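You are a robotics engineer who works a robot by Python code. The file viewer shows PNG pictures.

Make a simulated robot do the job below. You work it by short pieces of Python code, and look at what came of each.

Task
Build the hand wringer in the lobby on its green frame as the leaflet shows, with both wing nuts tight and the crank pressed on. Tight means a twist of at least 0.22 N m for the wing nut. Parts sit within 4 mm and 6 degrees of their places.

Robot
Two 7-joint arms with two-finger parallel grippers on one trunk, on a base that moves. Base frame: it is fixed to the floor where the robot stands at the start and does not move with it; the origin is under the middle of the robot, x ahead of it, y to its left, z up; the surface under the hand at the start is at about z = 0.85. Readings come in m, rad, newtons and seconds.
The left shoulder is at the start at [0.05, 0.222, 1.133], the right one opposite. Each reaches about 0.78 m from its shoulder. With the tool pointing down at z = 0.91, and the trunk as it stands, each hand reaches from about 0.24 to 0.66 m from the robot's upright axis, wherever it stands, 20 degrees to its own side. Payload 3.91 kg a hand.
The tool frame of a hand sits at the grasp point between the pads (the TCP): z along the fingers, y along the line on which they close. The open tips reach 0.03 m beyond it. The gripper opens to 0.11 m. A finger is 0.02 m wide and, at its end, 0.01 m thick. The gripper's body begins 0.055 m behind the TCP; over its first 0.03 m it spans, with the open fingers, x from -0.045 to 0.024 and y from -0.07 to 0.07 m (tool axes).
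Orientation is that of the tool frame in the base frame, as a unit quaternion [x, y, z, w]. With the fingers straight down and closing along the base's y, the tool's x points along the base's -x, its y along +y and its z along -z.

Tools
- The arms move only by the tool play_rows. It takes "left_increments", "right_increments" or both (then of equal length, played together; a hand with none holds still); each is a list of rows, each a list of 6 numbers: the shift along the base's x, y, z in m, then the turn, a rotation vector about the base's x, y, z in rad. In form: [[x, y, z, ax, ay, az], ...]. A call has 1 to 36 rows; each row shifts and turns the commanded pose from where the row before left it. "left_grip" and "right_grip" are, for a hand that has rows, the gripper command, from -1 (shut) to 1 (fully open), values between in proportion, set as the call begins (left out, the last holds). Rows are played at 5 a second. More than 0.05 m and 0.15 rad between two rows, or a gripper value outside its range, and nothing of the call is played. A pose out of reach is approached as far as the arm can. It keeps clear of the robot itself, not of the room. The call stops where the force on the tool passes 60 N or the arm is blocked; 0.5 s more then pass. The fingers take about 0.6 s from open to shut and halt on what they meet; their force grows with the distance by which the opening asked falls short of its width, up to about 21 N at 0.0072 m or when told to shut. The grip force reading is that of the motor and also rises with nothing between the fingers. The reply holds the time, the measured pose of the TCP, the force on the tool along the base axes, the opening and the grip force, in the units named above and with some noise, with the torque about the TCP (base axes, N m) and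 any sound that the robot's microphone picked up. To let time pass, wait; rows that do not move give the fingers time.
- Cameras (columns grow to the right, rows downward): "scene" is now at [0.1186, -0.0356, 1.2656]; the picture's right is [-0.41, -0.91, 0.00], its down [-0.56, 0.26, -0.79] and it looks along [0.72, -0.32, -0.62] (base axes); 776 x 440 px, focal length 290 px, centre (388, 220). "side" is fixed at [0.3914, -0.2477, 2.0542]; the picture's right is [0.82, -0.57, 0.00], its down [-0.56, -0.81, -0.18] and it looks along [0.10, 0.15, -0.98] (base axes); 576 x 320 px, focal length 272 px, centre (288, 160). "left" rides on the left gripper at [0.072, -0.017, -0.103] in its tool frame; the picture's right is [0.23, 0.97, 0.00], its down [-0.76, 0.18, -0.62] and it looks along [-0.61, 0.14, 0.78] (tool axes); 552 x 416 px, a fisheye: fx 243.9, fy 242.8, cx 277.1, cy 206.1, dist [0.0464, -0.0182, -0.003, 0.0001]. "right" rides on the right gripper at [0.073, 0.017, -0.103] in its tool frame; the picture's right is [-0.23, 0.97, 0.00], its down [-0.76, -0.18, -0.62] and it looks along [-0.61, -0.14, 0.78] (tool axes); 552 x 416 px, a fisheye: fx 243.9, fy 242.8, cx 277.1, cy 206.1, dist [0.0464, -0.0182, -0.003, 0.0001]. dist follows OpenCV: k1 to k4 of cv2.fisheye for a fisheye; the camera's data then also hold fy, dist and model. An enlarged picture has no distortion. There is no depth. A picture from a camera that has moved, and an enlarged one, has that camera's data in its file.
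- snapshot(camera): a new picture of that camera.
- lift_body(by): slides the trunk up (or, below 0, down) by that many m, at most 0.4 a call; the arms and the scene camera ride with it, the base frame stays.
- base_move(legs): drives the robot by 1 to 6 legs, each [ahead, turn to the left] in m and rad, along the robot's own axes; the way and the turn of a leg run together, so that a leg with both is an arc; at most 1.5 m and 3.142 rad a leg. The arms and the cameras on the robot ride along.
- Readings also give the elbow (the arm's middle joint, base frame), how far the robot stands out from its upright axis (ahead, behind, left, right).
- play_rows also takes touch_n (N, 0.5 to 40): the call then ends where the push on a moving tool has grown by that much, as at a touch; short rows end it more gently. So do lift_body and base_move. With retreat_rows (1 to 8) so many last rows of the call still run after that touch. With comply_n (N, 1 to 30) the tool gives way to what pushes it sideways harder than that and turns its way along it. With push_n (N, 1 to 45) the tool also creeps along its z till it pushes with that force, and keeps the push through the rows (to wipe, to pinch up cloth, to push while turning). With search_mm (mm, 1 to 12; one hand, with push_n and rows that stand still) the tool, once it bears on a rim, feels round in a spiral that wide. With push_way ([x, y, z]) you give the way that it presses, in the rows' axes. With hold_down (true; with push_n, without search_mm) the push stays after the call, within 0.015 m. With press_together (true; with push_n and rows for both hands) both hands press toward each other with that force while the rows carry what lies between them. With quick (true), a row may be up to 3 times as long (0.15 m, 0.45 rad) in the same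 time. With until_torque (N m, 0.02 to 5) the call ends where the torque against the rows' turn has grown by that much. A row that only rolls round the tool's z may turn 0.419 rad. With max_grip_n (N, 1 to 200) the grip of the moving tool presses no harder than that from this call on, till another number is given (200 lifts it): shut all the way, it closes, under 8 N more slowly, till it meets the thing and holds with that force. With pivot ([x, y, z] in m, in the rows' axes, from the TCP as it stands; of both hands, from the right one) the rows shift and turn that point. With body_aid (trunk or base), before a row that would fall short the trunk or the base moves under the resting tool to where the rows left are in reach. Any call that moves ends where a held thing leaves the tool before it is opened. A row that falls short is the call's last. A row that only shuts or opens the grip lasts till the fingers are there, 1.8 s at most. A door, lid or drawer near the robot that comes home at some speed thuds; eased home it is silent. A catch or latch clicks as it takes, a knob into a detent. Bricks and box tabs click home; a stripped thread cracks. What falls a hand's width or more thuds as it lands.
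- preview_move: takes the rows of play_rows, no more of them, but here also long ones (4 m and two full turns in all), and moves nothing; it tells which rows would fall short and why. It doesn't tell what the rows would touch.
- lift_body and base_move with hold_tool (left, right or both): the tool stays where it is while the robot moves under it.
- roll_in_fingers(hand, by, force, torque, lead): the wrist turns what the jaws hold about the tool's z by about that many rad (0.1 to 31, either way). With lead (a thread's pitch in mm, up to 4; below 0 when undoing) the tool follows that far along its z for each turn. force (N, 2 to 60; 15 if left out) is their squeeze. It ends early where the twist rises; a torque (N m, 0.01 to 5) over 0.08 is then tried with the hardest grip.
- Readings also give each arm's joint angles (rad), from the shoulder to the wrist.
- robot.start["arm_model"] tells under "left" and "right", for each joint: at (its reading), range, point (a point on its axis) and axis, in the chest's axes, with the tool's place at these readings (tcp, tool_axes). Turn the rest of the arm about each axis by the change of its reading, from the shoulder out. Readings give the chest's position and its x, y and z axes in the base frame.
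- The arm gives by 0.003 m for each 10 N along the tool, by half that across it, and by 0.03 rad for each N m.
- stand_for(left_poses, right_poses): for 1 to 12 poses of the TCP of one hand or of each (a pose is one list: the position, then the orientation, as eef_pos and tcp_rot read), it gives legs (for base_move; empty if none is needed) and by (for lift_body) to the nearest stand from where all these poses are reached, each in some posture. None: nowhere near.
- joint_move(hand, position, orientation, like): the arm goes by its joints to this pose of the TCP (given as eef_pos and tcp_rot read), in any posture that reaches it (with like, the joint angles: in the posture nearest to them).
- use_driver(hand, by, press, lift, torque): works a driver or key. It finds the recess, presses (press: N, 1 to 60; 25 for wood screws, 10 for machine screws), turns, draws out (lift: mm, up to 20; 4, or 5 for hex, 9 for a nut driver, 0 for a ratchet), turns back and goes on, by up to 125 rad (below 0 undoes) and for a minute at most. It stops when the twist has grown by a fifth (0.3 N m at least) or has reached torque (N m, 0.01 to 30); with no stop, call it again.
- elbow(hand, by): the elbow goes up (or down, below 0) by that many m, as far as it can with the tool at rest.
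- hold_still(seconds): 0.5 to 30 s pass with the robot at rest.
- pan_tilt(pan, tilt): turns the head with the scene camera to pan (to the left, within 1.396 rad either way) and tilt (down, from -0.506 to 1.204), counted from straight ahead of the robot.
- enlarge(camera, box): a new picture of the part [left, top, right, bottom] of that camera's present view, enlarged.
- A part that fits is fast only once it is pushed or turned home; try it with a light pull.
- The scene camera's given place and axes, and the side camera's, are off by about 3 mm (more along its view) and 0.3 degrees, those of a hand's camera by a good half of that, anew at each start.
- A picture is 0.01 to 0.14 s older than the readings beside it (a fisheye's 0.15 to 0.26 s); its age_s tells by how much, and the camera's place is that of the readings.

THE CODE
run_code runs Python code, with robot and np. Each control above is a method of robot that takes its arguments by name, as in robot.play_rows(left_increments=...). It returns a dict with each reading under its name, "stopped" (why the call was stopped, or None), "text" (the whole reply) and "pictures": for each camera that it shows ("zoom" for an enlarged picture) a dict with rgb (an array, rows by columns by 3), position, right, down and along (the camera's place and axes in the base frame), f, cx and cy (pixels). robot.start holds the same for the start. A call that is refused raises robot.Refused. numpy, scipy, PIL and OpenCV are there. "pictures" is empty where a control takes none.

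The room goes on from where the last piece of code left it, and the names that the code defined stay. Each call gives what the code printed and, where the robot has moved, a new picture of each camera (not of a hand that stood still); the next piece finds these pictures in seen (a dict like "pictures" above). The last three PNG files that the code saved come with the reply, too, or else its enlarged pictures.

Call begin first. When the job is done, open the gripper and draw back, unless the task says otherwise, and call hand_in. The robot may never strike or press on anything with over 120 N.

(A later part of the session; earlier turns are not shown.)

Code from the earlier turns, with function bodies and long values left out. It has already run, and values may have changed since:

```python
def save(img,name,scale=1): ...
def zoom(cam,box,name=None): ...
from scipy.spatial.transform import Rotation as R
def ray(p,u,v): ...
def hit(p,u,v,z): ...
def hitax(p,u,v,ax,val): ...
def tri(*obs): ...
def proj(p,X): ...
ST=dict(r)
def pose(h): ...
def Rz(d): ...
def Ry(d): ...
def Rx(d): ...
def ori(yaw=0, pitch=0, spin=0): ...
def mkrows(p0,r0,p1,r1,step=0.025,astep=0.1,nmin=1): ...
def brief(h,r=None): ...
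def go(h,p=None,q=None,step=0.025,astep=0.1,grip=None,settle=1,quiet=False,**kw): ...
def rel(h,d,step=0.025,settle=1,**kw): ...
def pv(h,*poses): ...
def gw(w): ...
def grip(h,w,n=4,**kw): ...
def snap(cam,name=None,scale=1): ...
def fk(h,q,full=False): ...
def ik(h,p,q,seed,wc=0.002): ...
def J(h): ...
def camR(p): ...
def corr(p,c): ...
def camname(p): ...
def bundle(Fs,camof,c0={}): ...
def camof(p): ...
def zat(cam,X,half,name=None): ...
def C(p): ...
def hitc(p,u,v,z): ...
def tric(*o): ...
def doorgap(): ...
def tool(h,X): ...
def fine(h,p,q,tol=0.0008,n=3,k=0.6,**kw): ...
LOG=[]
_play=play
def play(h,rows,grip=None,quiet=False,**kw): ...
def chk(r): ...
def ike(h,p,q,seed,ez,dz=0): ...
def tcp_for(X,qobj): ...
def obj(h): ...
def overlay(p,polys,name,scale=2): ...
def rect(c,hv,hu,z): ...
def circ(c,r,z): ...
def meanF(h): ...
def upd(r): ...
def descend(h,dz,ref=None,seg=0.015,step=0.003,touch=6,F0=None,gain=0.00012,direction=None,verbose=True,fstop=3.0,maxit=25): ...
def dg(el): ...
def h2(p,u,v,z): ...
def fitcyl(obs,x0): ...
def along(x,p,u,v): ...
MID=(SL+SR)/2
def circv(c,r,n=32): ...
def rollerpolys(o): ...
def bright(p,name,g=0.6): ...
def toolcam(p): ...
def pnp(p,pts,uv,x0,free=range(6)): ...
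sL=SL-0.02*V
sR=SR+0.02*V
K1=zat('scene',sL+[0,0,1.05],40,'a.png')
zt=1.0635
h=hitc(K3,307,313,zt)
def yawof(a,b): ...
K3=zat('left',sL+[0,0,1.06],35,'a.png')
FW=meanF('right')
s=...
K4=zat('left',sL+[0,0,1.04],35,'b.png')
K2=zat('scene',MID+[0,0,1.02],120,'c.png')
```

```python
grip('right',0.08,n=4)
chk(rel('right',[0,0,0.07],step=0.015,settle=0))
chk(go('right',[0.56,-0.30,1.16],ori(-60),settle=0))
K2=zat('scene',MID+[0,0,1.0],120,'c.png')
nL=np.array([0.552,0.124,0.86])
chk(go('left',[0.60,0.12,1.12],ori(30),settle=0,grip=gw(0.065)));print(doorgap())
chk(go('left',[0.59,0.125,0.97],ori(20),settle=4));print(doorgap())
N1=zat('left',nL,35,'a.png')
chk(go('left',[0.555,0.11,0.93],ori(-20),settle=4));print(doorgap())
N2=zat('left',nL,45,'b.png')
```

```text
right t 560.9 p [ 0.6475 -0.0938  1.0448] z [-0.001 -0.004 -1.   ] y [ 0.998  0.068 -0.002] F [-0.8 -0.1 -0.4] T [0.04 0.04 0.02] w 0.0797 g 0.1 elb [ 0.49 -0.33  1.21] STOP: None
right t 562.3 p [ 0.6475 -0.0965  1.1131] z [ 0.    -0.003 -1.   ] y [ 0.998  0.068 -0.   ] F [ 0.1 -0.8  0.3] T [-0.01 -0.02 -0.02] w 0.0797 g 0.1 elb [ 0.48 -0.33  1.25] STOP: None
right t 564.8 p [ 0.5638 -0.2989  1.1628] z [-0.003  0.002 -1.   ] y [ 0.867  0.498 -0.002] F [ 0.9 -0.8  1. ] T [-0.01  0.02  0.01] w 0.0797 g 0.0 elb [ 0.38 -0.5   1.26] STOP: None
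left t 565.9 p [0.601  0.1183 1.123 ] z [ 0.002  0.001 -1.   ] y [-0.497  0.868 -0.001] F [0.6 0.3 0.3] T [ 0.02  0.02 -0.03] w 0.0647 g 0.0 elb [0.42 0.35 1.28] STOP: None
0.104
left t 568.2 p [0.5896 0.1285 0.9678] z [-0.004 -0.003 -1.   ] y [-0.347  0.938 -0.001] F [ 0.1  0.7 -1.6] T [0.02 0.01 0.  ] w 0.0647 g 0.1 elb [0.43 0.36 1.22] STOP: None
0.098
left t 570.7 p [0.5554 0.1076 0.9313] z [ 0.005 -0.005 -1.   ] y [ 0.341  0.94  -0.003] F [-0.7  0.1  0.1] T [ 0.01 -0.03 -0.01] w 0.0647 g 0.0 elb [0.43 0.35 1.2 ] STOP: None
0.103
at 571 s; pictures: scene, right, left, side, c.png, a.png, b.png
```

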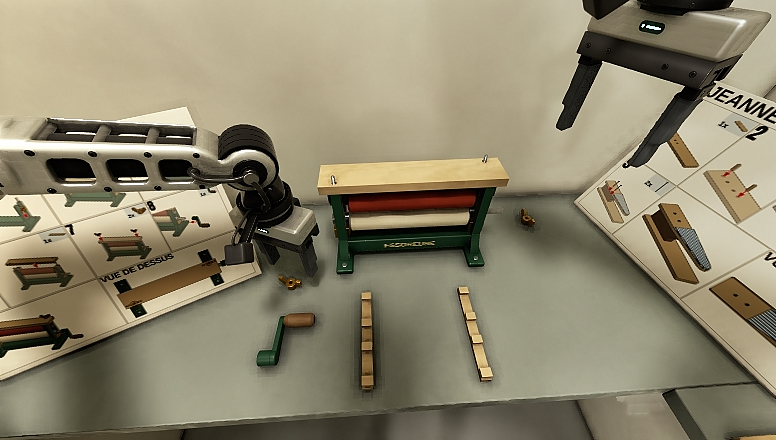

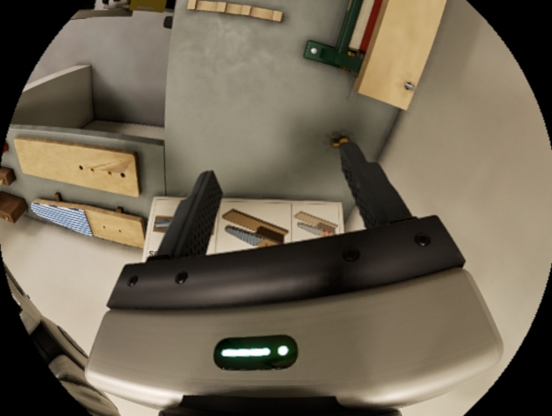

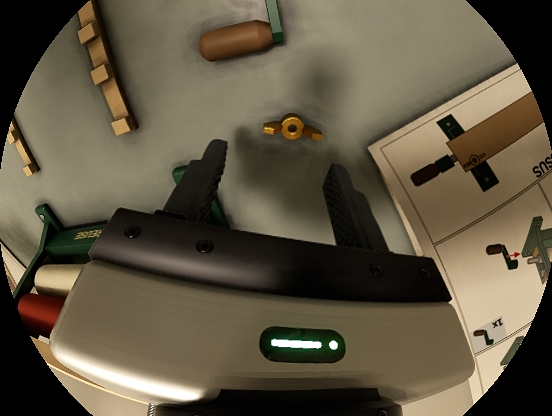

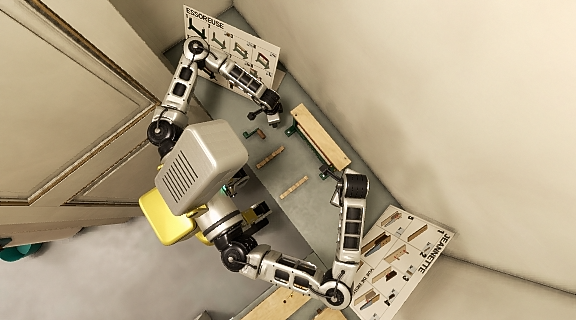

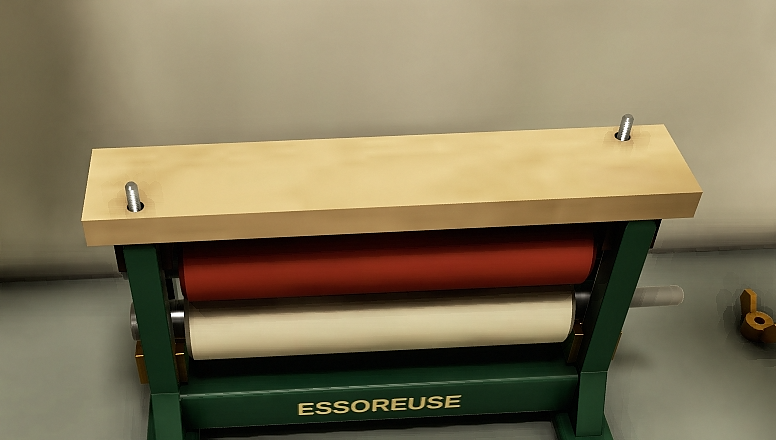

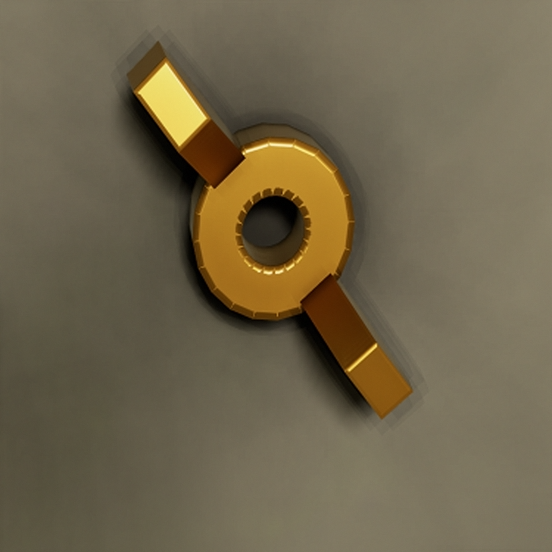

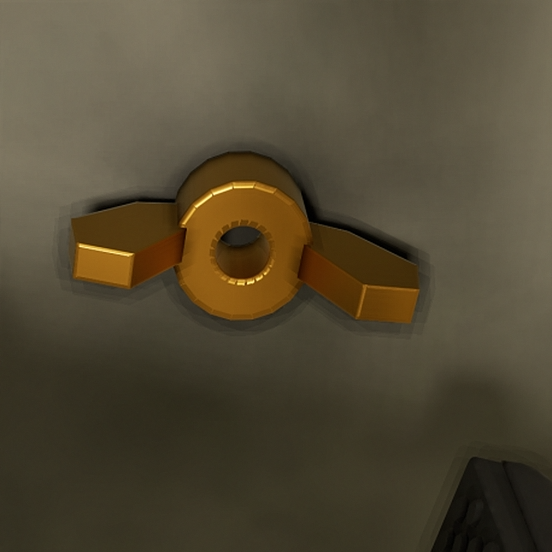

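```python
NP={}
for n,(a_,b_) in dict(Aon=((167,60),(76,243)),Aof=((134,92),(72,279)),Ain=((211,120),(134,253)),Aif=((179,151),(131,289)),Bin=((377,343),(364,285)),Bif=((345,371),(357,318)),Bon=((413,390),(420,289)),Bof=((382,419),(413,323)),hub=((273,231),(242,252)),Alow=((159,41),(71,219))).items():
    NP[n],e=tric((N1,*a_),(N2,*b_));print(n,NP[n],e)
for z in (.860,.862):
    print(z,hitc(N1,273,231,z),hitc(N2,242,252,z),'hub d',np.linalg.norm(hitc(N2,176,240,z)-hitc(N2,310,262,z)),'hole',np.linalg.norm(hitc(N2,216,248,z)-hitc(N2,269,257,z)))
print('hub h',hitc(N2,243,151,.85),[hitc(N2,243,181,z) for z in (.858,.86,.862)])
d=NP['Bon']+NP['Bof']-NP['Aon']-NP['Aof'];print(np.linalg.norm(d)/2,np.degrees(np.arctan2(d[1],d[0])))
print('board top',hitax(C(K2),135,207,0,sL[0]),hitax(C(K2),131,184,0,sL[0]))
```

```text
Aon [0.5394 0.1009 0.8692] [0.0002, 0.0002]
Aof [0.5435 0.0997 0.8697] [0.0001, 0.0001]
Ain [0.5412 0.1076 0.8697] [0.0001, 0.0001]
Aif [0.5453 0.1065 0.8702] [0.0001, 0.0001]
Bin [0.5482 0.1348 0.8702] [0.0, 0.0]
Bif [0.5524 0.1338 0.8698] [0.0001, 0.0001]
Bon [0.5499 0.1416 0.869 ] [0.0001, 0.0001]
Bof [0.5542 0.1407 0.8689] [0.0002, 0.0002]
hub [0.5467 0.1206 0.8587] [0.0, 0.0]
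Alow [0.539  0.0999 0.8617] [0.0001, 0.0001]
0.86 [0.5466 0.1204 0.86  ] [0.5462 0.1206 0.86  ] hub d 0.01738100202102723 hole 0.00688699885865177
0.862 [0.5465 0.1201 0.862 ] [0.5455 0.1206 0.862 ] hub d 0.0171814183271465 hole 0.006807916382837118
hub h [0.5369 0.122  0.85  ] [array([0.538 , 0.1215, 0.858 ]), array([0.5374, 0.1214, 0.86  ]), array([0.5367, 0.1214, 0.862 ])]
0.04225659030419846 75.44659343469364
board top [0.6198 0.0295 1.0272] [0.6198 0.0295 1.041 ]
at 571 s; pictures: none, as the robot has not moved
```

```python
c0=np.array([0.5467,0.1205,0.85]);yw=75.45-90;q=ori(yw)
chk(go('left',c0+[0,0,0.062],q,settle=2,grip=gw(0.06)))
fine('left',c0+[0,0,0.058],q,n=3)
N3=zat('left',c0+[0,0,0.01],55,'a.png')
```

```text
left t 571.4 p [0.5455 0.122  0.9109] z [ 0.001  0.004 -1.   ] y [0.256 0.967 0.004] F [-1.2 -0.7 -0.7] T [ 0.02  0.02 -0.03] w 0.0597 g 0.0 elb [0.42 0.37 1.19] STOP: None
left t 574.1 p [0.5473 0.1215 0.9078] z [-0.002 -0.002 -1.   ] y [ 0.25   0.968 -0.002] F [ 0.3  0.  -0.4] T [-0.04  0.01 -0.01] w 0.0597 g 0.2 elb [0.42 0.36 1.19] STOP: None
at 574 s; pictures: scene, left, side, a.png
```

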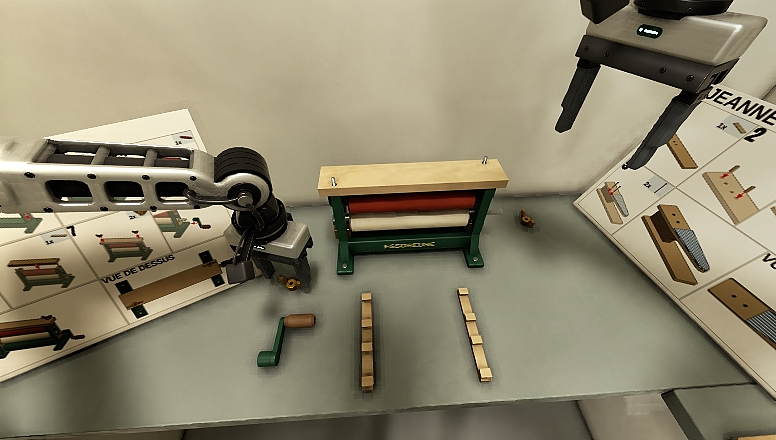

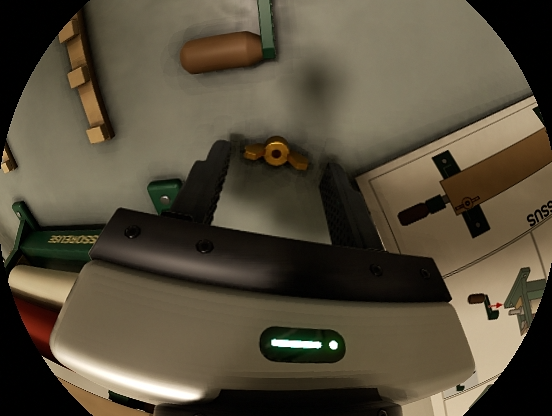

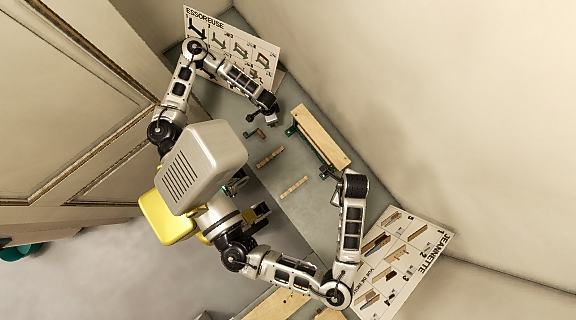

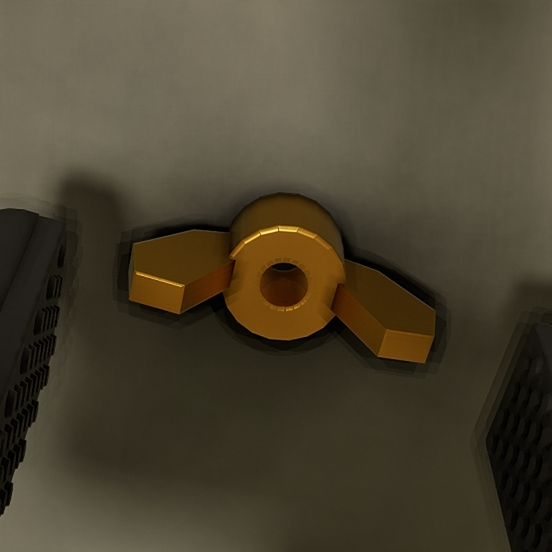

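```python
t_=0.00215
NUT=np.array([(t_,-0.0212,-0.0195),(-t_,-0.0212,-0.0195),(t_,-0.0141,-0.0203),(-t_,-0.0141,-0.0203),(t_,0.0141,-0.0203),(-t_,0.0141,-0.0203),(t_,0.0212,-0.0195),(-t_,0.0212,-0.0195),(0,0,-0.0095),(t_,-0.0222,-0.012),(t_,0.0222,-0.012)])
uv=np.array([(134,272),(129,300),(186,285),(181,314),(386,329),(378,357),(434,336),(426,363),(284,285),(133,243),(437,310)])
x=pnp(N3,NUT,uv,[0,0,0.0578,0,0,0],free=[0,1,5]);x2=pnp(N3,NUT,uv,[0,0,0.0578,0,0,0],free=[0,1,2,5])
Nf=zat('left',pose('left')[0]+pose('left')[1].apply([0,0.03,0.025]),40);bright(Nf,'a.png')
```

```text
pnp [-0.0008 -0.001   0.0578] [0.     0.     0.3851] res [-1.9 -1.4 -1.8 -0.7 -1.5 -0.2 -2.2 -0.8  2.3  0.   1.4 -1.   3.3  0.9  1.7  0.5  0.1  0.  -2.5  1.8  1.5  2.7]
pnp [-0.0018 -0.0008  0.0598] [0.     0.     0.3441] res [ 0.1 -0.9  0.3 -0.6 -0.2  0.  -0.8 -1.   0.8 -0.5  0.  -1.9  1.1  0.3 -0.3 -0.5 -0.   0.2 -0.5  2.6 -0.6  2.4]
at 574 s; pictures: a.png
```

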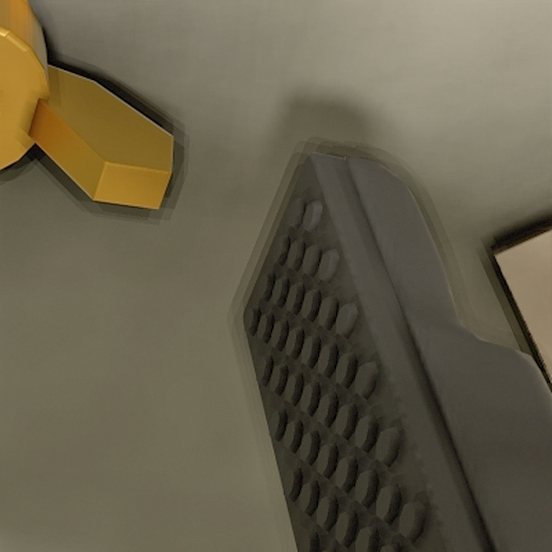

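```python
for u,v in [(309,154),(244,318)]: print(hit(toolcam(Nf),u,v,0.03))
p_,q_=pose('left')
tgt=p_+q_.apply([-0.0008,-0.0005,0]);tgt[2]=0.882
chk(go('left',tgt+[0,0,0.004],q,step=0.006,settle=2))
fine('left',tgt,q,n=3,touch_n=3,tol=0.0006)
grip('left',0,n=6)
chk(rel('left',[0,0,0.012],step=0.004,settle=3))
upd(robot.hold_still(seconds=3));brief('left')
N4=zat('left',pose('left')[0]-[0,0,0.022],60);bright(N4,'a.png',0.75)
```

```text
[0.01   0.0294 0.03  ]
[-0.0087  0.0297  0.03  ]
left t 575.5 p [0.5469 0.1206 0.8862] z [-0.002 -0.002 -1.   ] y [ 0.25   0.968 -0.002] F [0.3 0.6 0.1] T [ 0.02 -0.02  0.01] w 0.0597 g 0.1 elb [0.42 0.36 1.18] STOP: None
left t 578.5 p [0.5472 0.1204 0.8816] z [ 0.004  0.001 -1.   ] y [0.254 0.967 0.002] F [0.4 0.  0.1] T [-0.03  0.01  0.01] w 0.0597 g 0.0 elb [0.43 0.36 1.17] STOP: None
left t 580.1 p [0.5471 0.1205 0.8815] z [ 0.004  0.001 -1.   ] y [0.254 0.967 0.002] F [ 0.  -0.2  0.8] T [0.01 0.   0.01] w 0.0425 g 21.2 elb [0.43 0.36 1.18] STOP: None
left t 581.4 p [0.548  0.1198 0.893 ] z [ 0.004  0.001 -1.   ] y [0.254 0.967 0.002] F [-0.1 -0.5 -0.4] T [0.03 0.03 0.01] w 0.0425 g 20.6 elb [0.43 0.36 1.18] STOP: None
left t 584.4 p [0.548  0.1198 0.8929] z [ 0.004  0.001 -1.   ] y [0.254 0.967 0.002] F [ 0.   0.6 -1.2] T [0.   0.01 0.01] w 0.0425 g 21.1 elb [0.43 0.36 1.18] STOP: None
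at 584 s; pictures: scene, left, side, a.png
```

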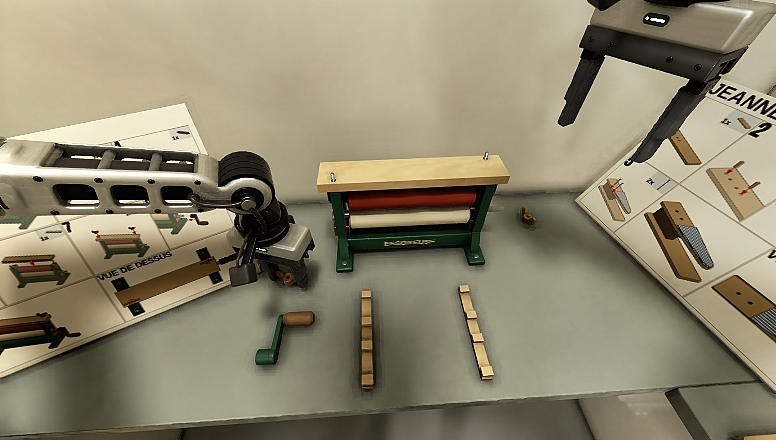

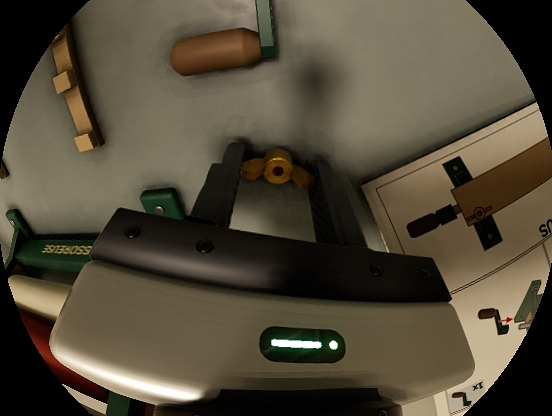

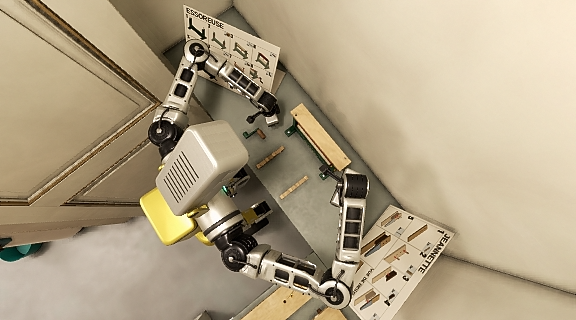

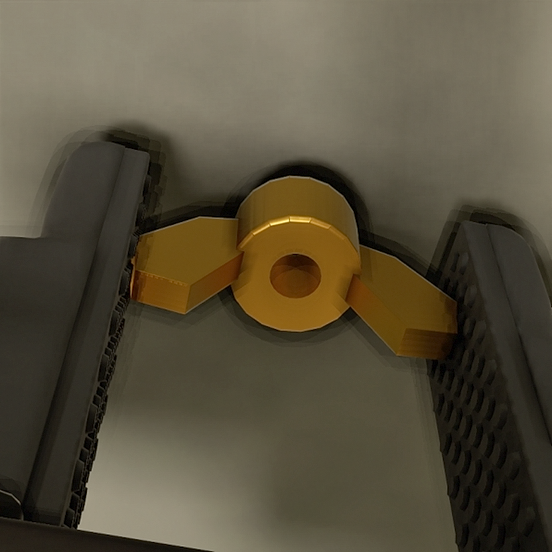

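```python
idx=[0,1,2,3,4,5,8,9,10]
uv=np.array([(135,269),(130,299),(191,284),(185,315),(405,327),(396,356),(296,276),(141,235),(458,303)])
x=pnp(N4,NUT[idx],uv,[0,0,0.0315,0,0,0]);x=pnp(N4,NUT[idx],uv,[0,0,0.0315,0,0,0],free=[0,1,4,5])
OB=np.array([x[0],x[1],0.0315]);OQ=ori(0).inv()
def spin(h,deg,step=0.2,settle=0,dz=0,**kw):
    n=int(np.ceil(abs(np.radians(deg))/step));a=np.radians(deg)/n
    return play(h,[[0,0,dz/n,0,0,float(a)]]*n+[[0]*6]*settle,**kw)
chk(go('left',[0.56,0.10,1.10],ori(-10),step=0.018,settle=0));print(doorgap())
chk(go('left',[sL[0],sL[1],1.10],ori(3.5),step=0.015,settle=0))
chk(spin('left',270,step=0.14,settle=2));print(J('left'),LOG[-1].split('\n')[9:12])
fine('left',*tcp_for([sL[0],sL[1]+0.0005,1.049],Rz(273.5)),n=3,touch_n=3);print(obj('left'))
N5=zat('left',sL+[0,0,1.05],50);bright(N5,'a.png',0.8)
K1=zat('scene',sL+[0,0,1.05],30,'b.png')
```

```text
pnp [-0.      0.0005  0.0346] [-1.2971  2.6583 -0.4733] res [ 1.   0.9  1.9 -1.4 -0.3  0.7  0.5 -3.  -0.2  1.4 -0.6 -1.8  1.5 -1.1 -4.5  2.6  0.8  1.7]
pnp [ 0.0015 -0.0002  0.0315] [0.     1.9015 0.4839] res [-1.3  0.1 -1.2 -1.3 -0.7  0.4 -0.8 -2.4  4.1  2.5  2.9  0.   1.4 -0.9 -8.1  1.2  4.   2.7]
left t 587.3 p [0.5595 0.1018 1.1033] z [ 0.002 -0.002 -1.   ] y [ 0.177  0.984 -0.002] F [ 0.3  0.5 -0.3] T [-0.02  0.02  0.  ] w 0.0425 g 20.9 elb [0.42 0.36 1.27] STOP: None
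0.094
left t 589.1 p [0.6199 0.0289 1.0973] z [-0.     0.004 -1.   ] y [-0.064  0.998  0.004] F [-0.6  1.  -1.5] T [ 0.   -0.04 -0.01] w 0.0425 g 21.5 elb [0.46 0.27 1.27] STOP: None
left t 596.5 p [0.6205 0.0278 1.0983] z [ 0.001  0.001 -1.   ] y [0.998 0.061 0.001] F [-0.4  1.1 -0.6] T [0.01 0.   0.01] w 0.0425 g 21.5 elb [0.43 0.23 1.37] STOP: None
[ 2.274  0.26  -2.265  1.496 -0.819  1.251  2.498] ['left_elbow: [0.4289, 0.2327, 1.3651]', 'right_eef_pos: [0.5635, -0.298, 1.162]', 'right_tcp_rot: [0.502, 0.865, -0.001, -0.003]']
left t 600.0 p [0.6189 0.0279 1.0797] z [ 0.001  0.001 -1.   ] y [0.998 0.061 0.001] F [ 0.6 -0.3  0. ] T [ 0.01 -0.04  0.01] w 0.0425 g 21.3 elb [0.43 0.23 1.36] STOP: None
(array([0.6187, 0.0295, 1.0482]), array([  0.0835,   0.0786, -86.5138]))
at 600 s; pictures: scene, left, side, a.png, b.png
```

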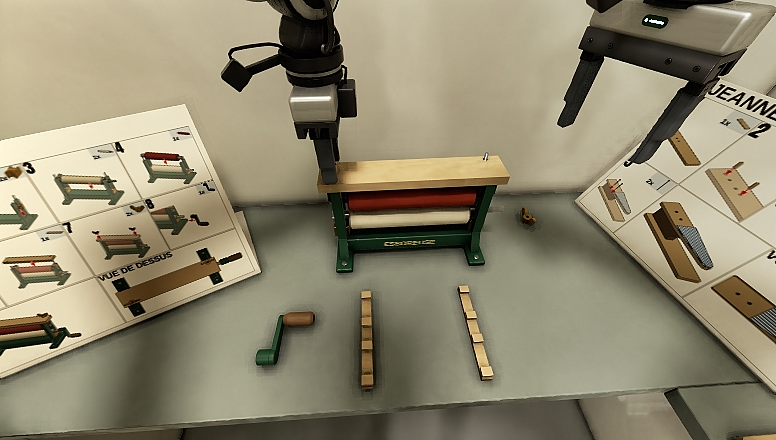

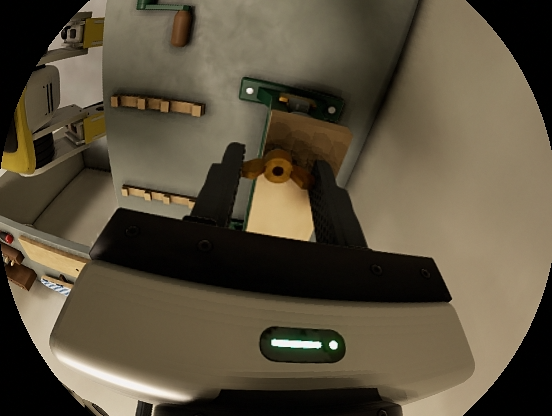

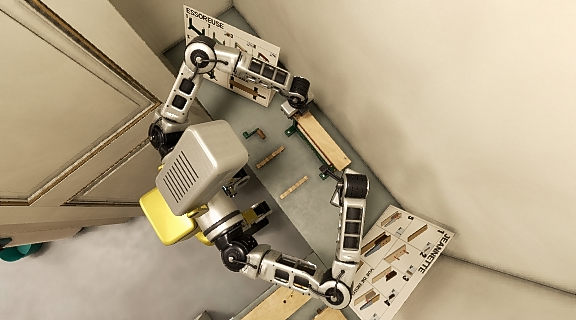

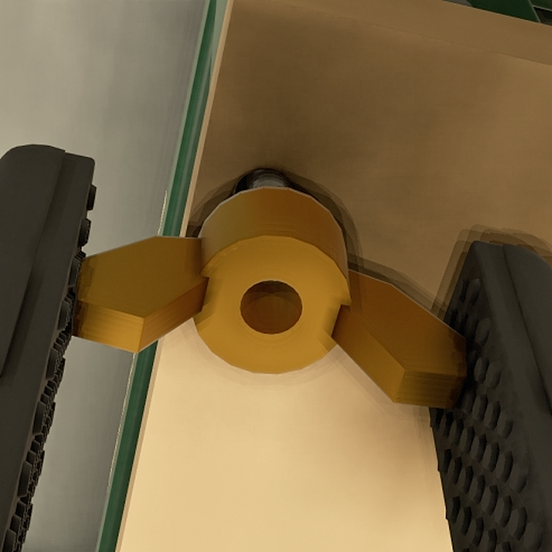

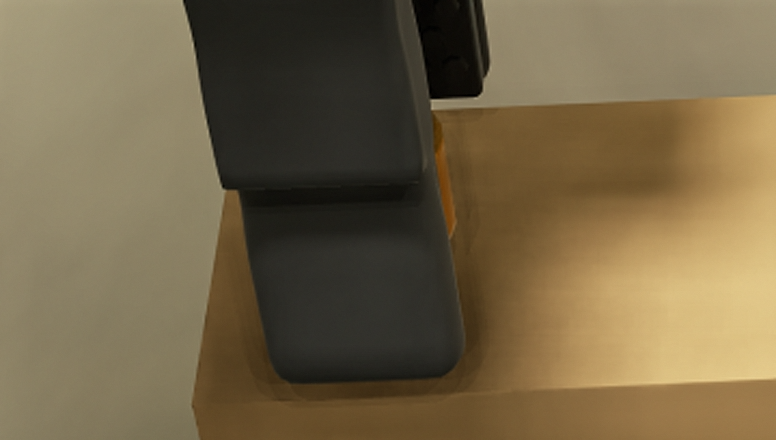

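```python
chk(go('right',[0.685,-0.19,1.10],ori(3.5),settle=0,grip=gw(0.02)))
chk(go('left',*tcp_for([sL[0],sL[1]+0.0005,1.049],Rz(233)),settle=2))
fine('left',*tcp_for([sL[0],sL[1]+0.0005,1.048],Rz(233)),n=3,touch_n=3);print(obj('left'))
K1=zat('scene',sL+[0,0,1.048],30,'a.png')
K2=zat('right',sL+[0,0,1.048],25,'b.png')
```

```text
right t 602.9 p [ 0.6815 -0.1901  1.1027] z [ 0.002  0.002 -1.   ] y [-0.062  0.998  0.002] F [-0.8 -0.9 -0.9] T [ 0.01 -0.03  0.01] w 0.0195 g 0.1 elb [ 0.47 -0.38  1.24] STOP: None
left t 605.1 p [0.6202 0.0289 1.0809] z [-0.001 -0.003 -1.   ] y [ 0.8   -0.6    0.001] F [-0.5  0.  -0.6] T [-0.01 -0.01 -0.01] w 0.0425 g 20.9 elb [0.44 0.25 1.34] STOP: None
left t 608.1 p [0.6189 0.0277 1.0791] z [-0.004 -0.    -1.   ] y [ 0.801 -0.599 -0.004] F [-0.8  0.   0. ] T [0.   0.02 0.05] w 0.0425 g 20.5 elb [0.44 0.24 1.34] STOP: None
(array([0.6195, 0.029 , 1.0476]), array([  -0.2051,   -0.1536, -126.7671]))
at 608 s; pictures: scene, right, left, side, a.png, b.png
```

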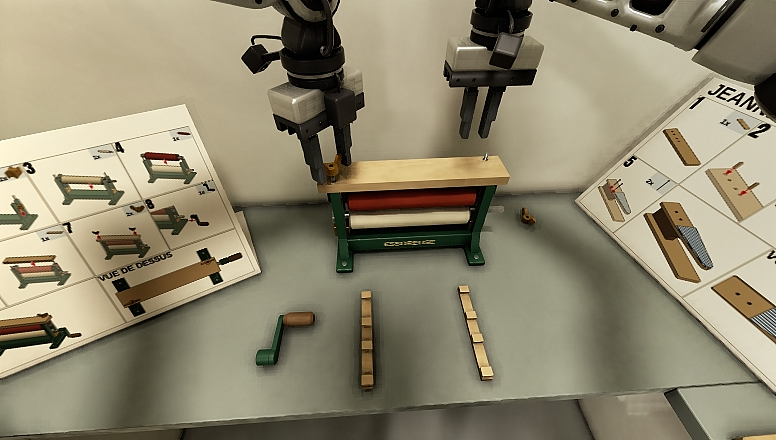

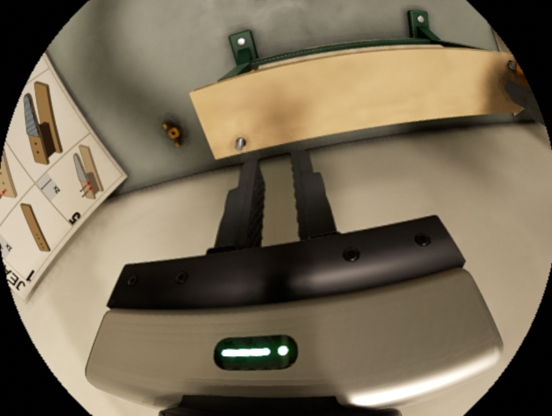

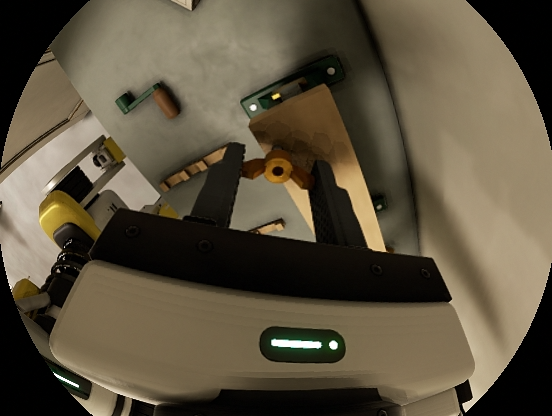

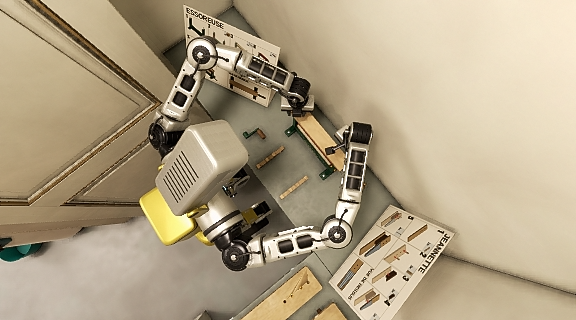

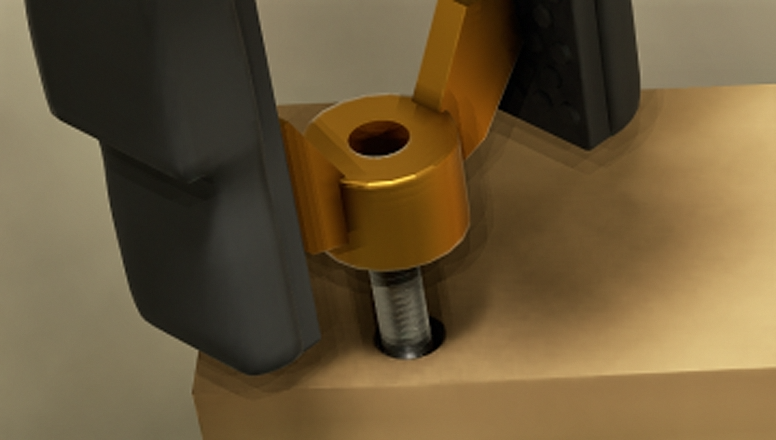

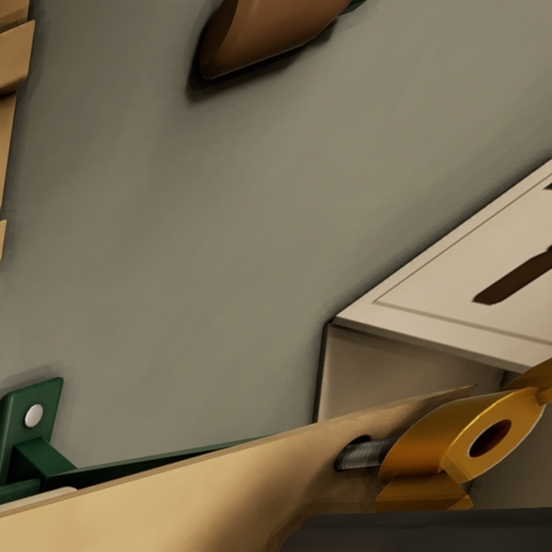

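```python
for u,v in [(394,275),(403,335),(379,138),(392,232)]: print('scene',hitax(C(K1),u,v,0,0.6198))
for u,v in [(350,456),(377,452),(490,438)]: print('right',hitax(C(K2),u,v,1,0.0295))
```

```text
scene [0.6198 0.0296 1.0368]
scene [0.6198 0.0298 1.0279]
scene [0.6198 0.0286 1.0561]
scene [0.6198 0.029  1.043 ]
right [0.6201 0.0295 1.0276]
right [0.6199 0.0295 1.0339]
right [0.62   0.0295 1.0559]
at 608 s; pictures: none, as the robot has not moved
```

```python
rel('left',[0,0.0008,0],settle=3);FW=meanF('left')
K1=zat('scene',sL+[0,0,1.048],30,'a.png')
r=rel('left',[0,0,-0.010],step=0.0007,touch_n=2.0,settle=2)
play('left',[[0]*6]*3);print(obj('left'),meanF('left')-FW)
K2=zat('right',sL+[0,0,1.048],25,'b.png')
K3=zat('scene',sL+[0,0,1.048],30,'c.png')
```

```text
left t 609.0 p [0.6188 0.0292 1.0803] z [ 0.  0. -1.] y [ 0.8 -0.6  0. ] F [0.4 0.4 0.4] T [0.   0.   0.02] w 0.0425 g 21.0 elb [0.44 0.25 1.34] STOP: None
left t 611.9 p [0.6196 0.028  1.0722] z [-0.001  0.002 -1.   ] y [ 0.8   -0.6   -0.002] F [-0.8 -0.1  0.2] T [0.   0.   0.01] w 0.0425 g 20.8 elb [0.45 0.25 1.34] STOP: stopped in row 12 (left hand): the force on the tool changed by as much as was asked; the commanded pose now lies on the row's line, as far along as the tool got
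left t 612.6 p [0.6196 0.028  1.0723] z [-0.003  0.001 -1.   ] y [ 0.801 -0.599 -0.003] F [-0.1 -0.1 -1.2] T [-0.02  0.03 -0.01] w 0.0425 g 20.7 elb [0.45 0.25 1.34] STOP: None
(array([0.6203, 0.0294, 1.0408]), array([  -0.1538,   -0.0511, -126.7673])) [-0.45 -0.26 -0.19]
at 613 s; pictures: scene, left, side, a.png, b.png, c.png
```

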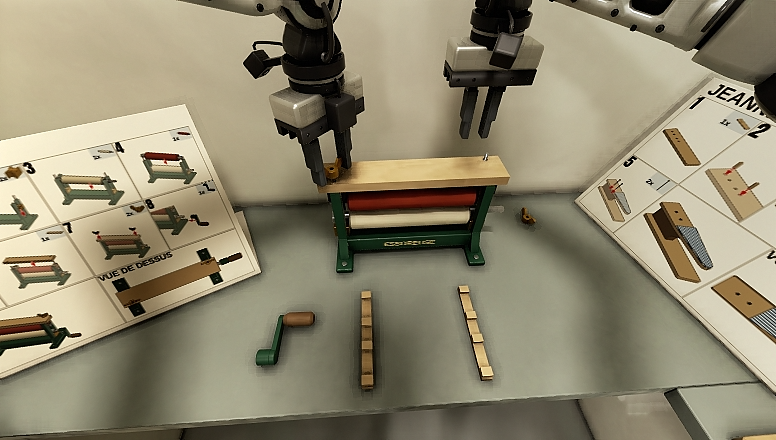

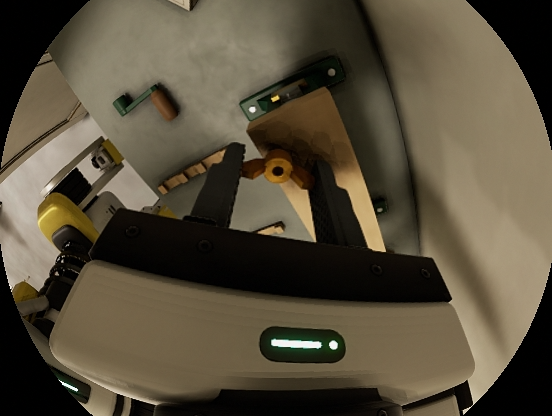

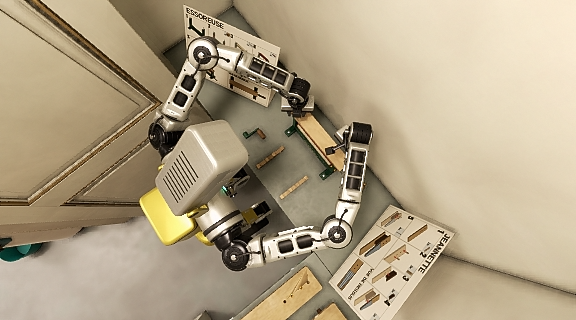

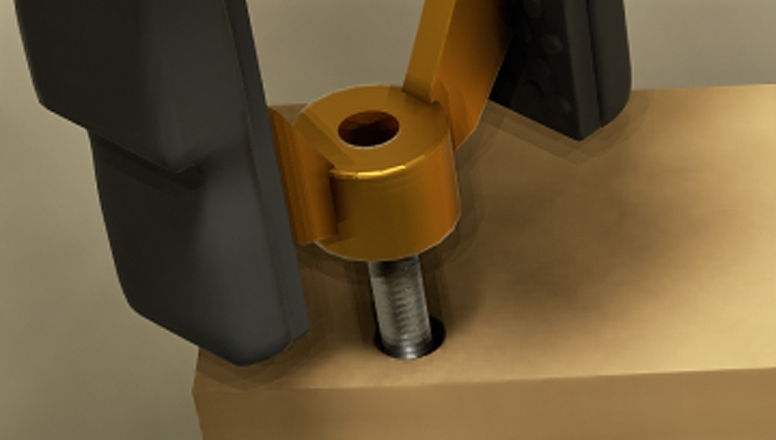

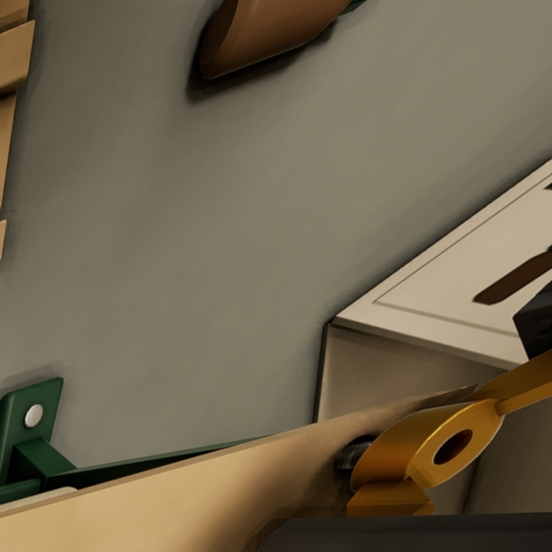

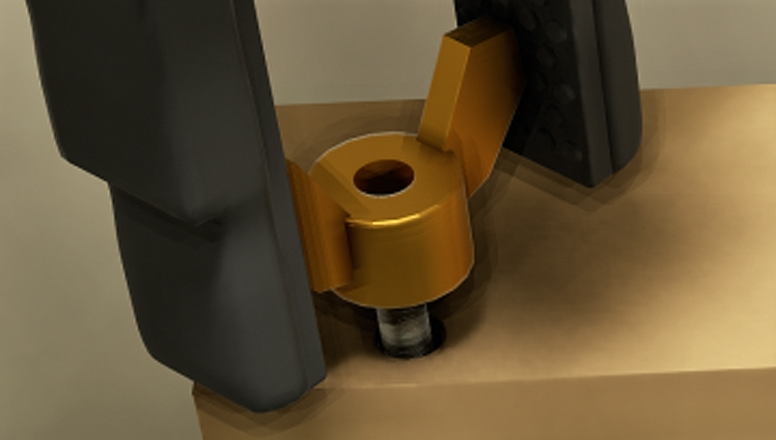

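```python
piv=list(map(float,pose('left')[1].apply([0.001,0,0])))
z0=pose('left')[0][2]
for k in range(2):
    piv=list(map(float,pose('left')[1].apply([0.001,0,0])))
    r=spin('left',-128,step=0.15,push_n=4,until_torque=0.15,pivot=piv);print(obj('left'),J('left')[6],doorgap())
    if r['stopped']: break
play('left',[[0]*6]*3);print(meanF('left'))
K3=zat('scene',sL+[0,0,1.048],30,'c.png')
N5=zat('left',sL+[0,0,1.045],50);bright(N5,'a.png',0.8)
```

```text
left t 616.0 p [0.6199 0.0298 1.0668] z [ 0.001  0.002 -1.   ] y [-0.966 -0.259 -0.002] F [-3.3  2.1  4.3] T [-0.01  0.04  0.06] w 0.0425 g 21.5 elb [0.46 0.27 1.28] STOP: None
(array([0.6205, 0.0284, 1.0353]), array([ -0.0909,  -0.0697, 105.0235])) -0.253 0.169
left t 619.5 p [0.6192 0.0288 1.0659] z [ 0.002 -0.    -1.   ] y [0.394 0.919 0.   ] F [-5.3  2.8  4.2] T [-0.06  0.03  0.01] w 0.0425 g 21.0 elb [0.47 0.27 1.24] STOP: None
(array([0.6178, 0.0292, 1.0344]), array([  0.023 ,  -0.1122, -23.1815])) -2.452 0.168
left t 620.2 p [0.6192 0.0288 1.0659] z [ 0.002 -0.    -1.   ] y [0.396 0.918 0.   ] F [-3.9  2.9  3.8] T [-0.02  0.04  0.06] w 0.0425 g 20.5 elb [0.47 0.27 1.24] STOP: None
[-3.85  2.37  3.94]
at 620 s; pictures: scene, left, side, c.png, a.png
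```

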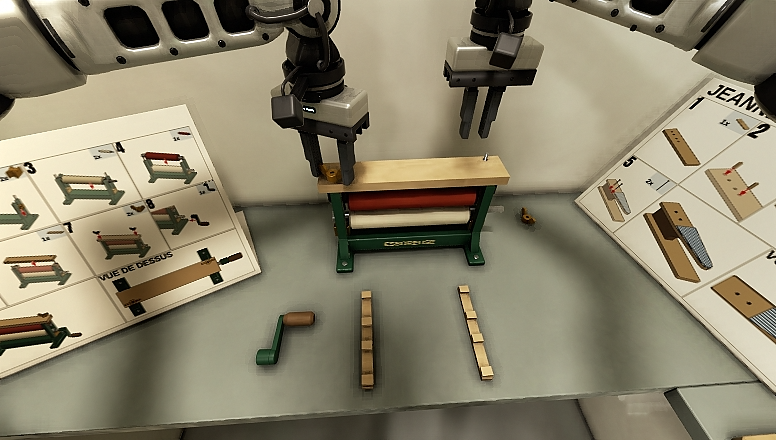

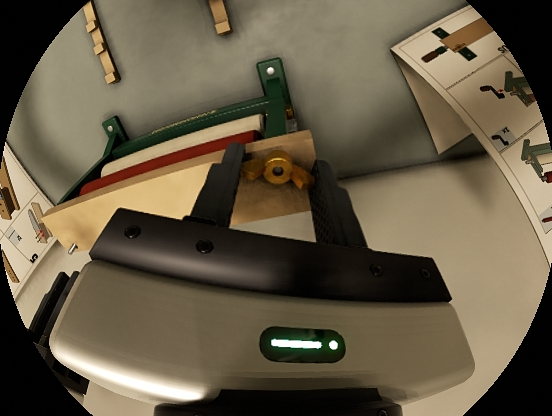

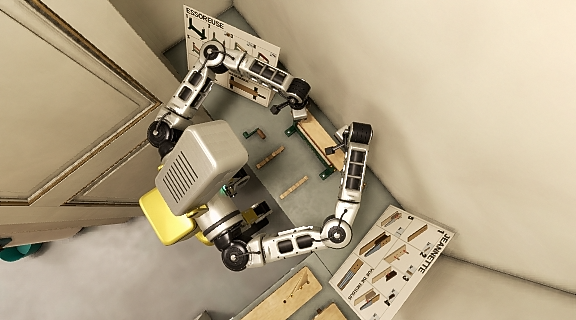

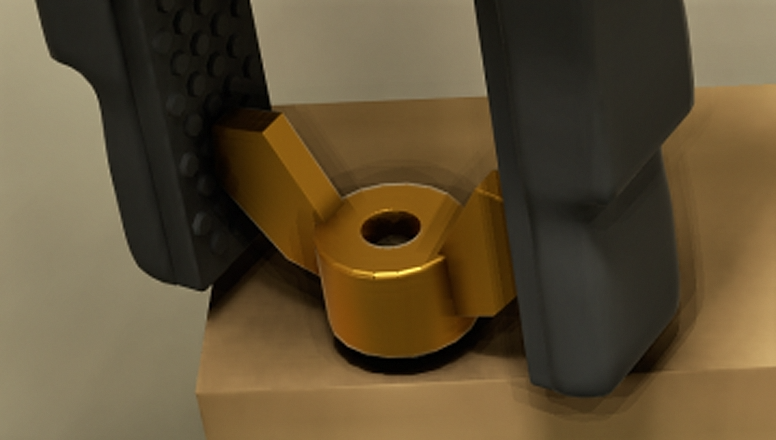

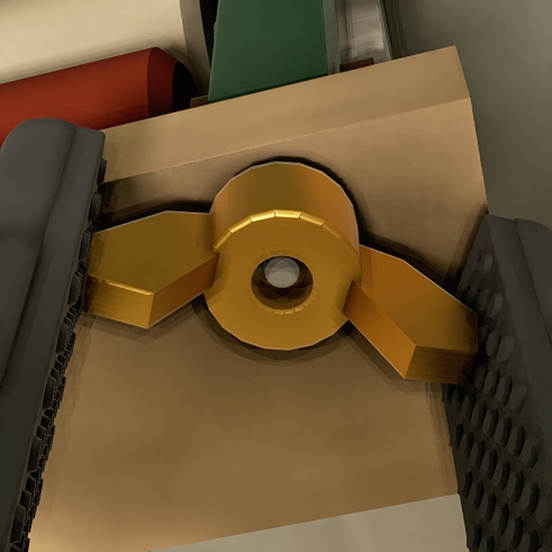

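```python
rel('left',[-0.0005,0.0003,0.0012],settle=3);print(meanF('left'))
rel('left',[0,0,0.0012],settle=3);print(meanF('left'))
K3=zat('scene',sL+[0,0,1.04],30,'c.png')
```

```text
left t 621.1 p [0.6193 0.0289 1.0659] z [ 0.002 -0.    -1.   ] y [0.396 0.918 0.   ] F [-2.7  0.1  2.4] T [0.01 0.06 0.07] w 0.0425 g 21.3 elb [0.47 0.27 1.24] STOP: None
[-3.07  0.38  1.64]
left t 622.0 p [0.6193 0.0289 1.0659] z [ 0.  0. -1.] y [0.396 0.918 0.   ] F [-1.9  0.  -0.2] T [0.01 0.06 0.05] w 0.0425 g 21.9 elb [0.47 0.27 1.24] STOP: None
[-2.86  0.36  0.09]
at 622 s; pictures: scene, side, c.png
```

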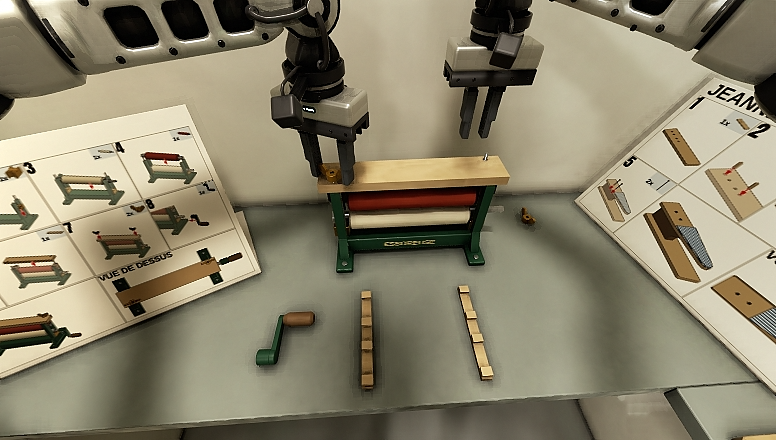

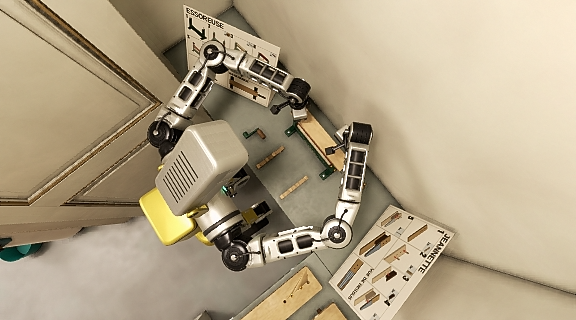

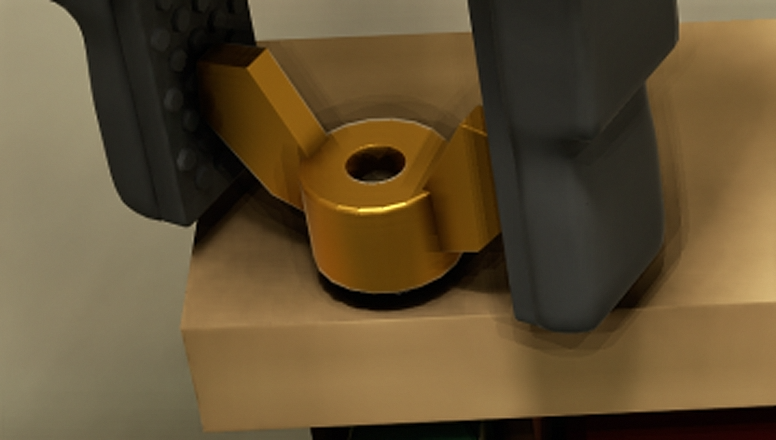

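```python
rel('left',[-0.0004,0,0.002],settle=3);print(meanF('left'))
rel('left',[0,0,-0.002],settle=3);print(meanF('left'))
```

```text
left t 622.9 p [0.6193 0.0289 1.0659] z [ 0.002 -0.    -1.   ] y [0.394 0.919 0.   ] F [-1.  -0.9 -5.6] T [-0.02  0.01 -0.06] w 0.0425 g 21.3 elb [0.47 0.27 1.25] STOP: None
[-0.92 -0.46 -4.73]
left t 623.8 p [0.6192 0.0289 1.0659] z [ 0.  0. -1.] y [0.392 0.92  0.   ] F [-0.4 -0.5  0. ] T [ 0.01  0.03 -0.06] w 0.0425 g 21.5 elb [0.47 0.27 1.24] STOP: None
[-0.86  0.02 -1.35]
at 624 s; pictures: scene, side
```

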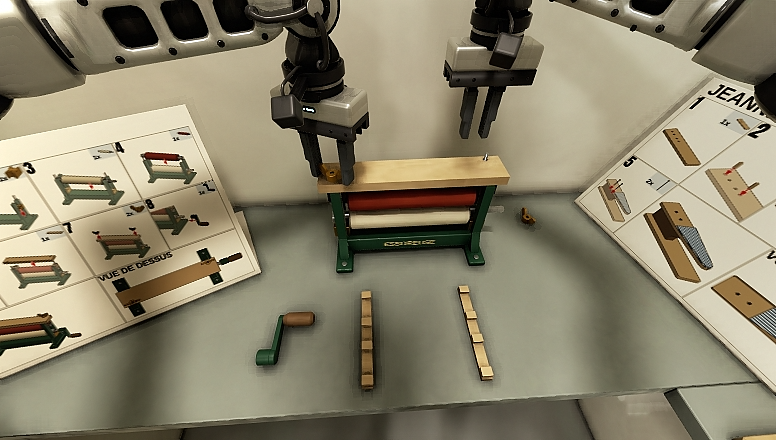

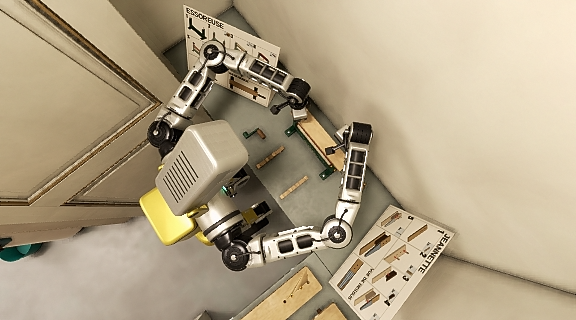

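```python
def yaw_of(h):
    y=pose(h)[1].as_matrix()[:,1];return np.degrees(np.arctan2(-y[0],y[1]))
def wrap(a): return (a+180)%360-180
def avgT(h,n=4):
    T=[];Fs=[]
    for i in range(n):
        _play(h,[[0]*6],quiet=True);T.append(ST[h+'_wrist_torque']);Fs.append(ST[h+'_wrist_force'])
    return np.mean(T,0),np.mean(Fs,0)
def extra(r): return [l for l in r['text'].split('\n') if l and not l.startswith(('t:','left_','right_','trunk travel','robot x','stands out','chest ','head pan','left joints allow','right joints allow'))]
def regrasp(h,ctr,back=180):
    y0=yaw_of(h);z=pose(h)[0][2]
    _play(h,[[0]*6]*3,grip=gw(0.058),quiet=True)
    chk(spin(h,back,step=0.35,settle=2,quiet=True))
    tgt=np.array([ctr[0],ctr[1],z]);q=ori(y0+back)
    for i in range(3):
        p0,r0=pose(h)
        if np.linalg.norm((tgt-p0)[:2])<0.001 and abs(tgt[2]-p0[2])<0.0012 and (q*r0.inv()).magnitude()<0.012: break
        go(h,p0+0.6*(tgt-p0),R.from_rotvec(0.7*(q*r0.inv()).as_rotvec())*r0,settle=2,quiet=True)
    _play(h,[[0]*6]*5,grip=-1,quiet=True)
def stroke(h,ctr,deg=180,tq=0.13,pitch=0.001):
    regrasp(h,ctr)
    w=ST[h+'_gripper_width'];y0=yaw_of(h);f0=meanF(h)
    assert 0.040<w<0.0445,w
    n=int(np.ceil(np.radians(deg)/0.15))
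    r=_play(h,[[0,0,-pitch*deg/360/n,0,0,-np.radians(deg)/n]]*n,quiet=True,until_torque=tq);LOG.append(r['text'])
    T,Fm=avgT(h,3)
    print('t',ST['t'],'w',w,'F0',f0.round(1),'yaw',round(y0,1),'->',round(yaw_of(h),1),'p',pose(h)[0],'T',T.round(2),'F',Fm.round(1),'j7',J(h)[6],extra(r))
    return r
CL=np.array([0.6193,0.029])
for i in range(4):
    r=stroke('left',CL)
    if r['stopped']: break
K3=zat('scene',sL+[0,0,1.04],30,'c.png')
```

```text
t 635.3 w 0.0427 F0 [-1.8 -0.3 -0.2] yaw 156.8 -> -23.3 p [0.6203 0.0279 1.0646] T [-0.02 -0.05  0.03] F [ 4.7 -2.3  0.1] j7 -2.45 []
t 647.4 w 0.0425 F0 [-1.5 -0.2 -0.1] yaw 156.3 -> -23.3 p [0.6203 0.0281 1.0636] T [ 0.   -0.01  0.03] F [-3.1 -3.6  0.5] j7 -2.457 []
t 658.7 w 0.043 F0 [-2.1 -0.1 -0. ] yaw 156.6 -> -23.4 p [0.6207 0.0285 1.0639] T [-0.01 -0.03  0.05] F [ 2.6 -2.5  0.9] j7 -2.452 []
t 670.3 w 0.0428 F0 [0.4 0.4 2. ] yaw 156.5 -> -23.8 p [0.6207 0.0299 1.0637] T [ 0.06 -0.1   0.04] F [ 2.5 -2.9 -0.3] j7 -2.457 []
at 670 s; pictures: scene, side, c.png
```

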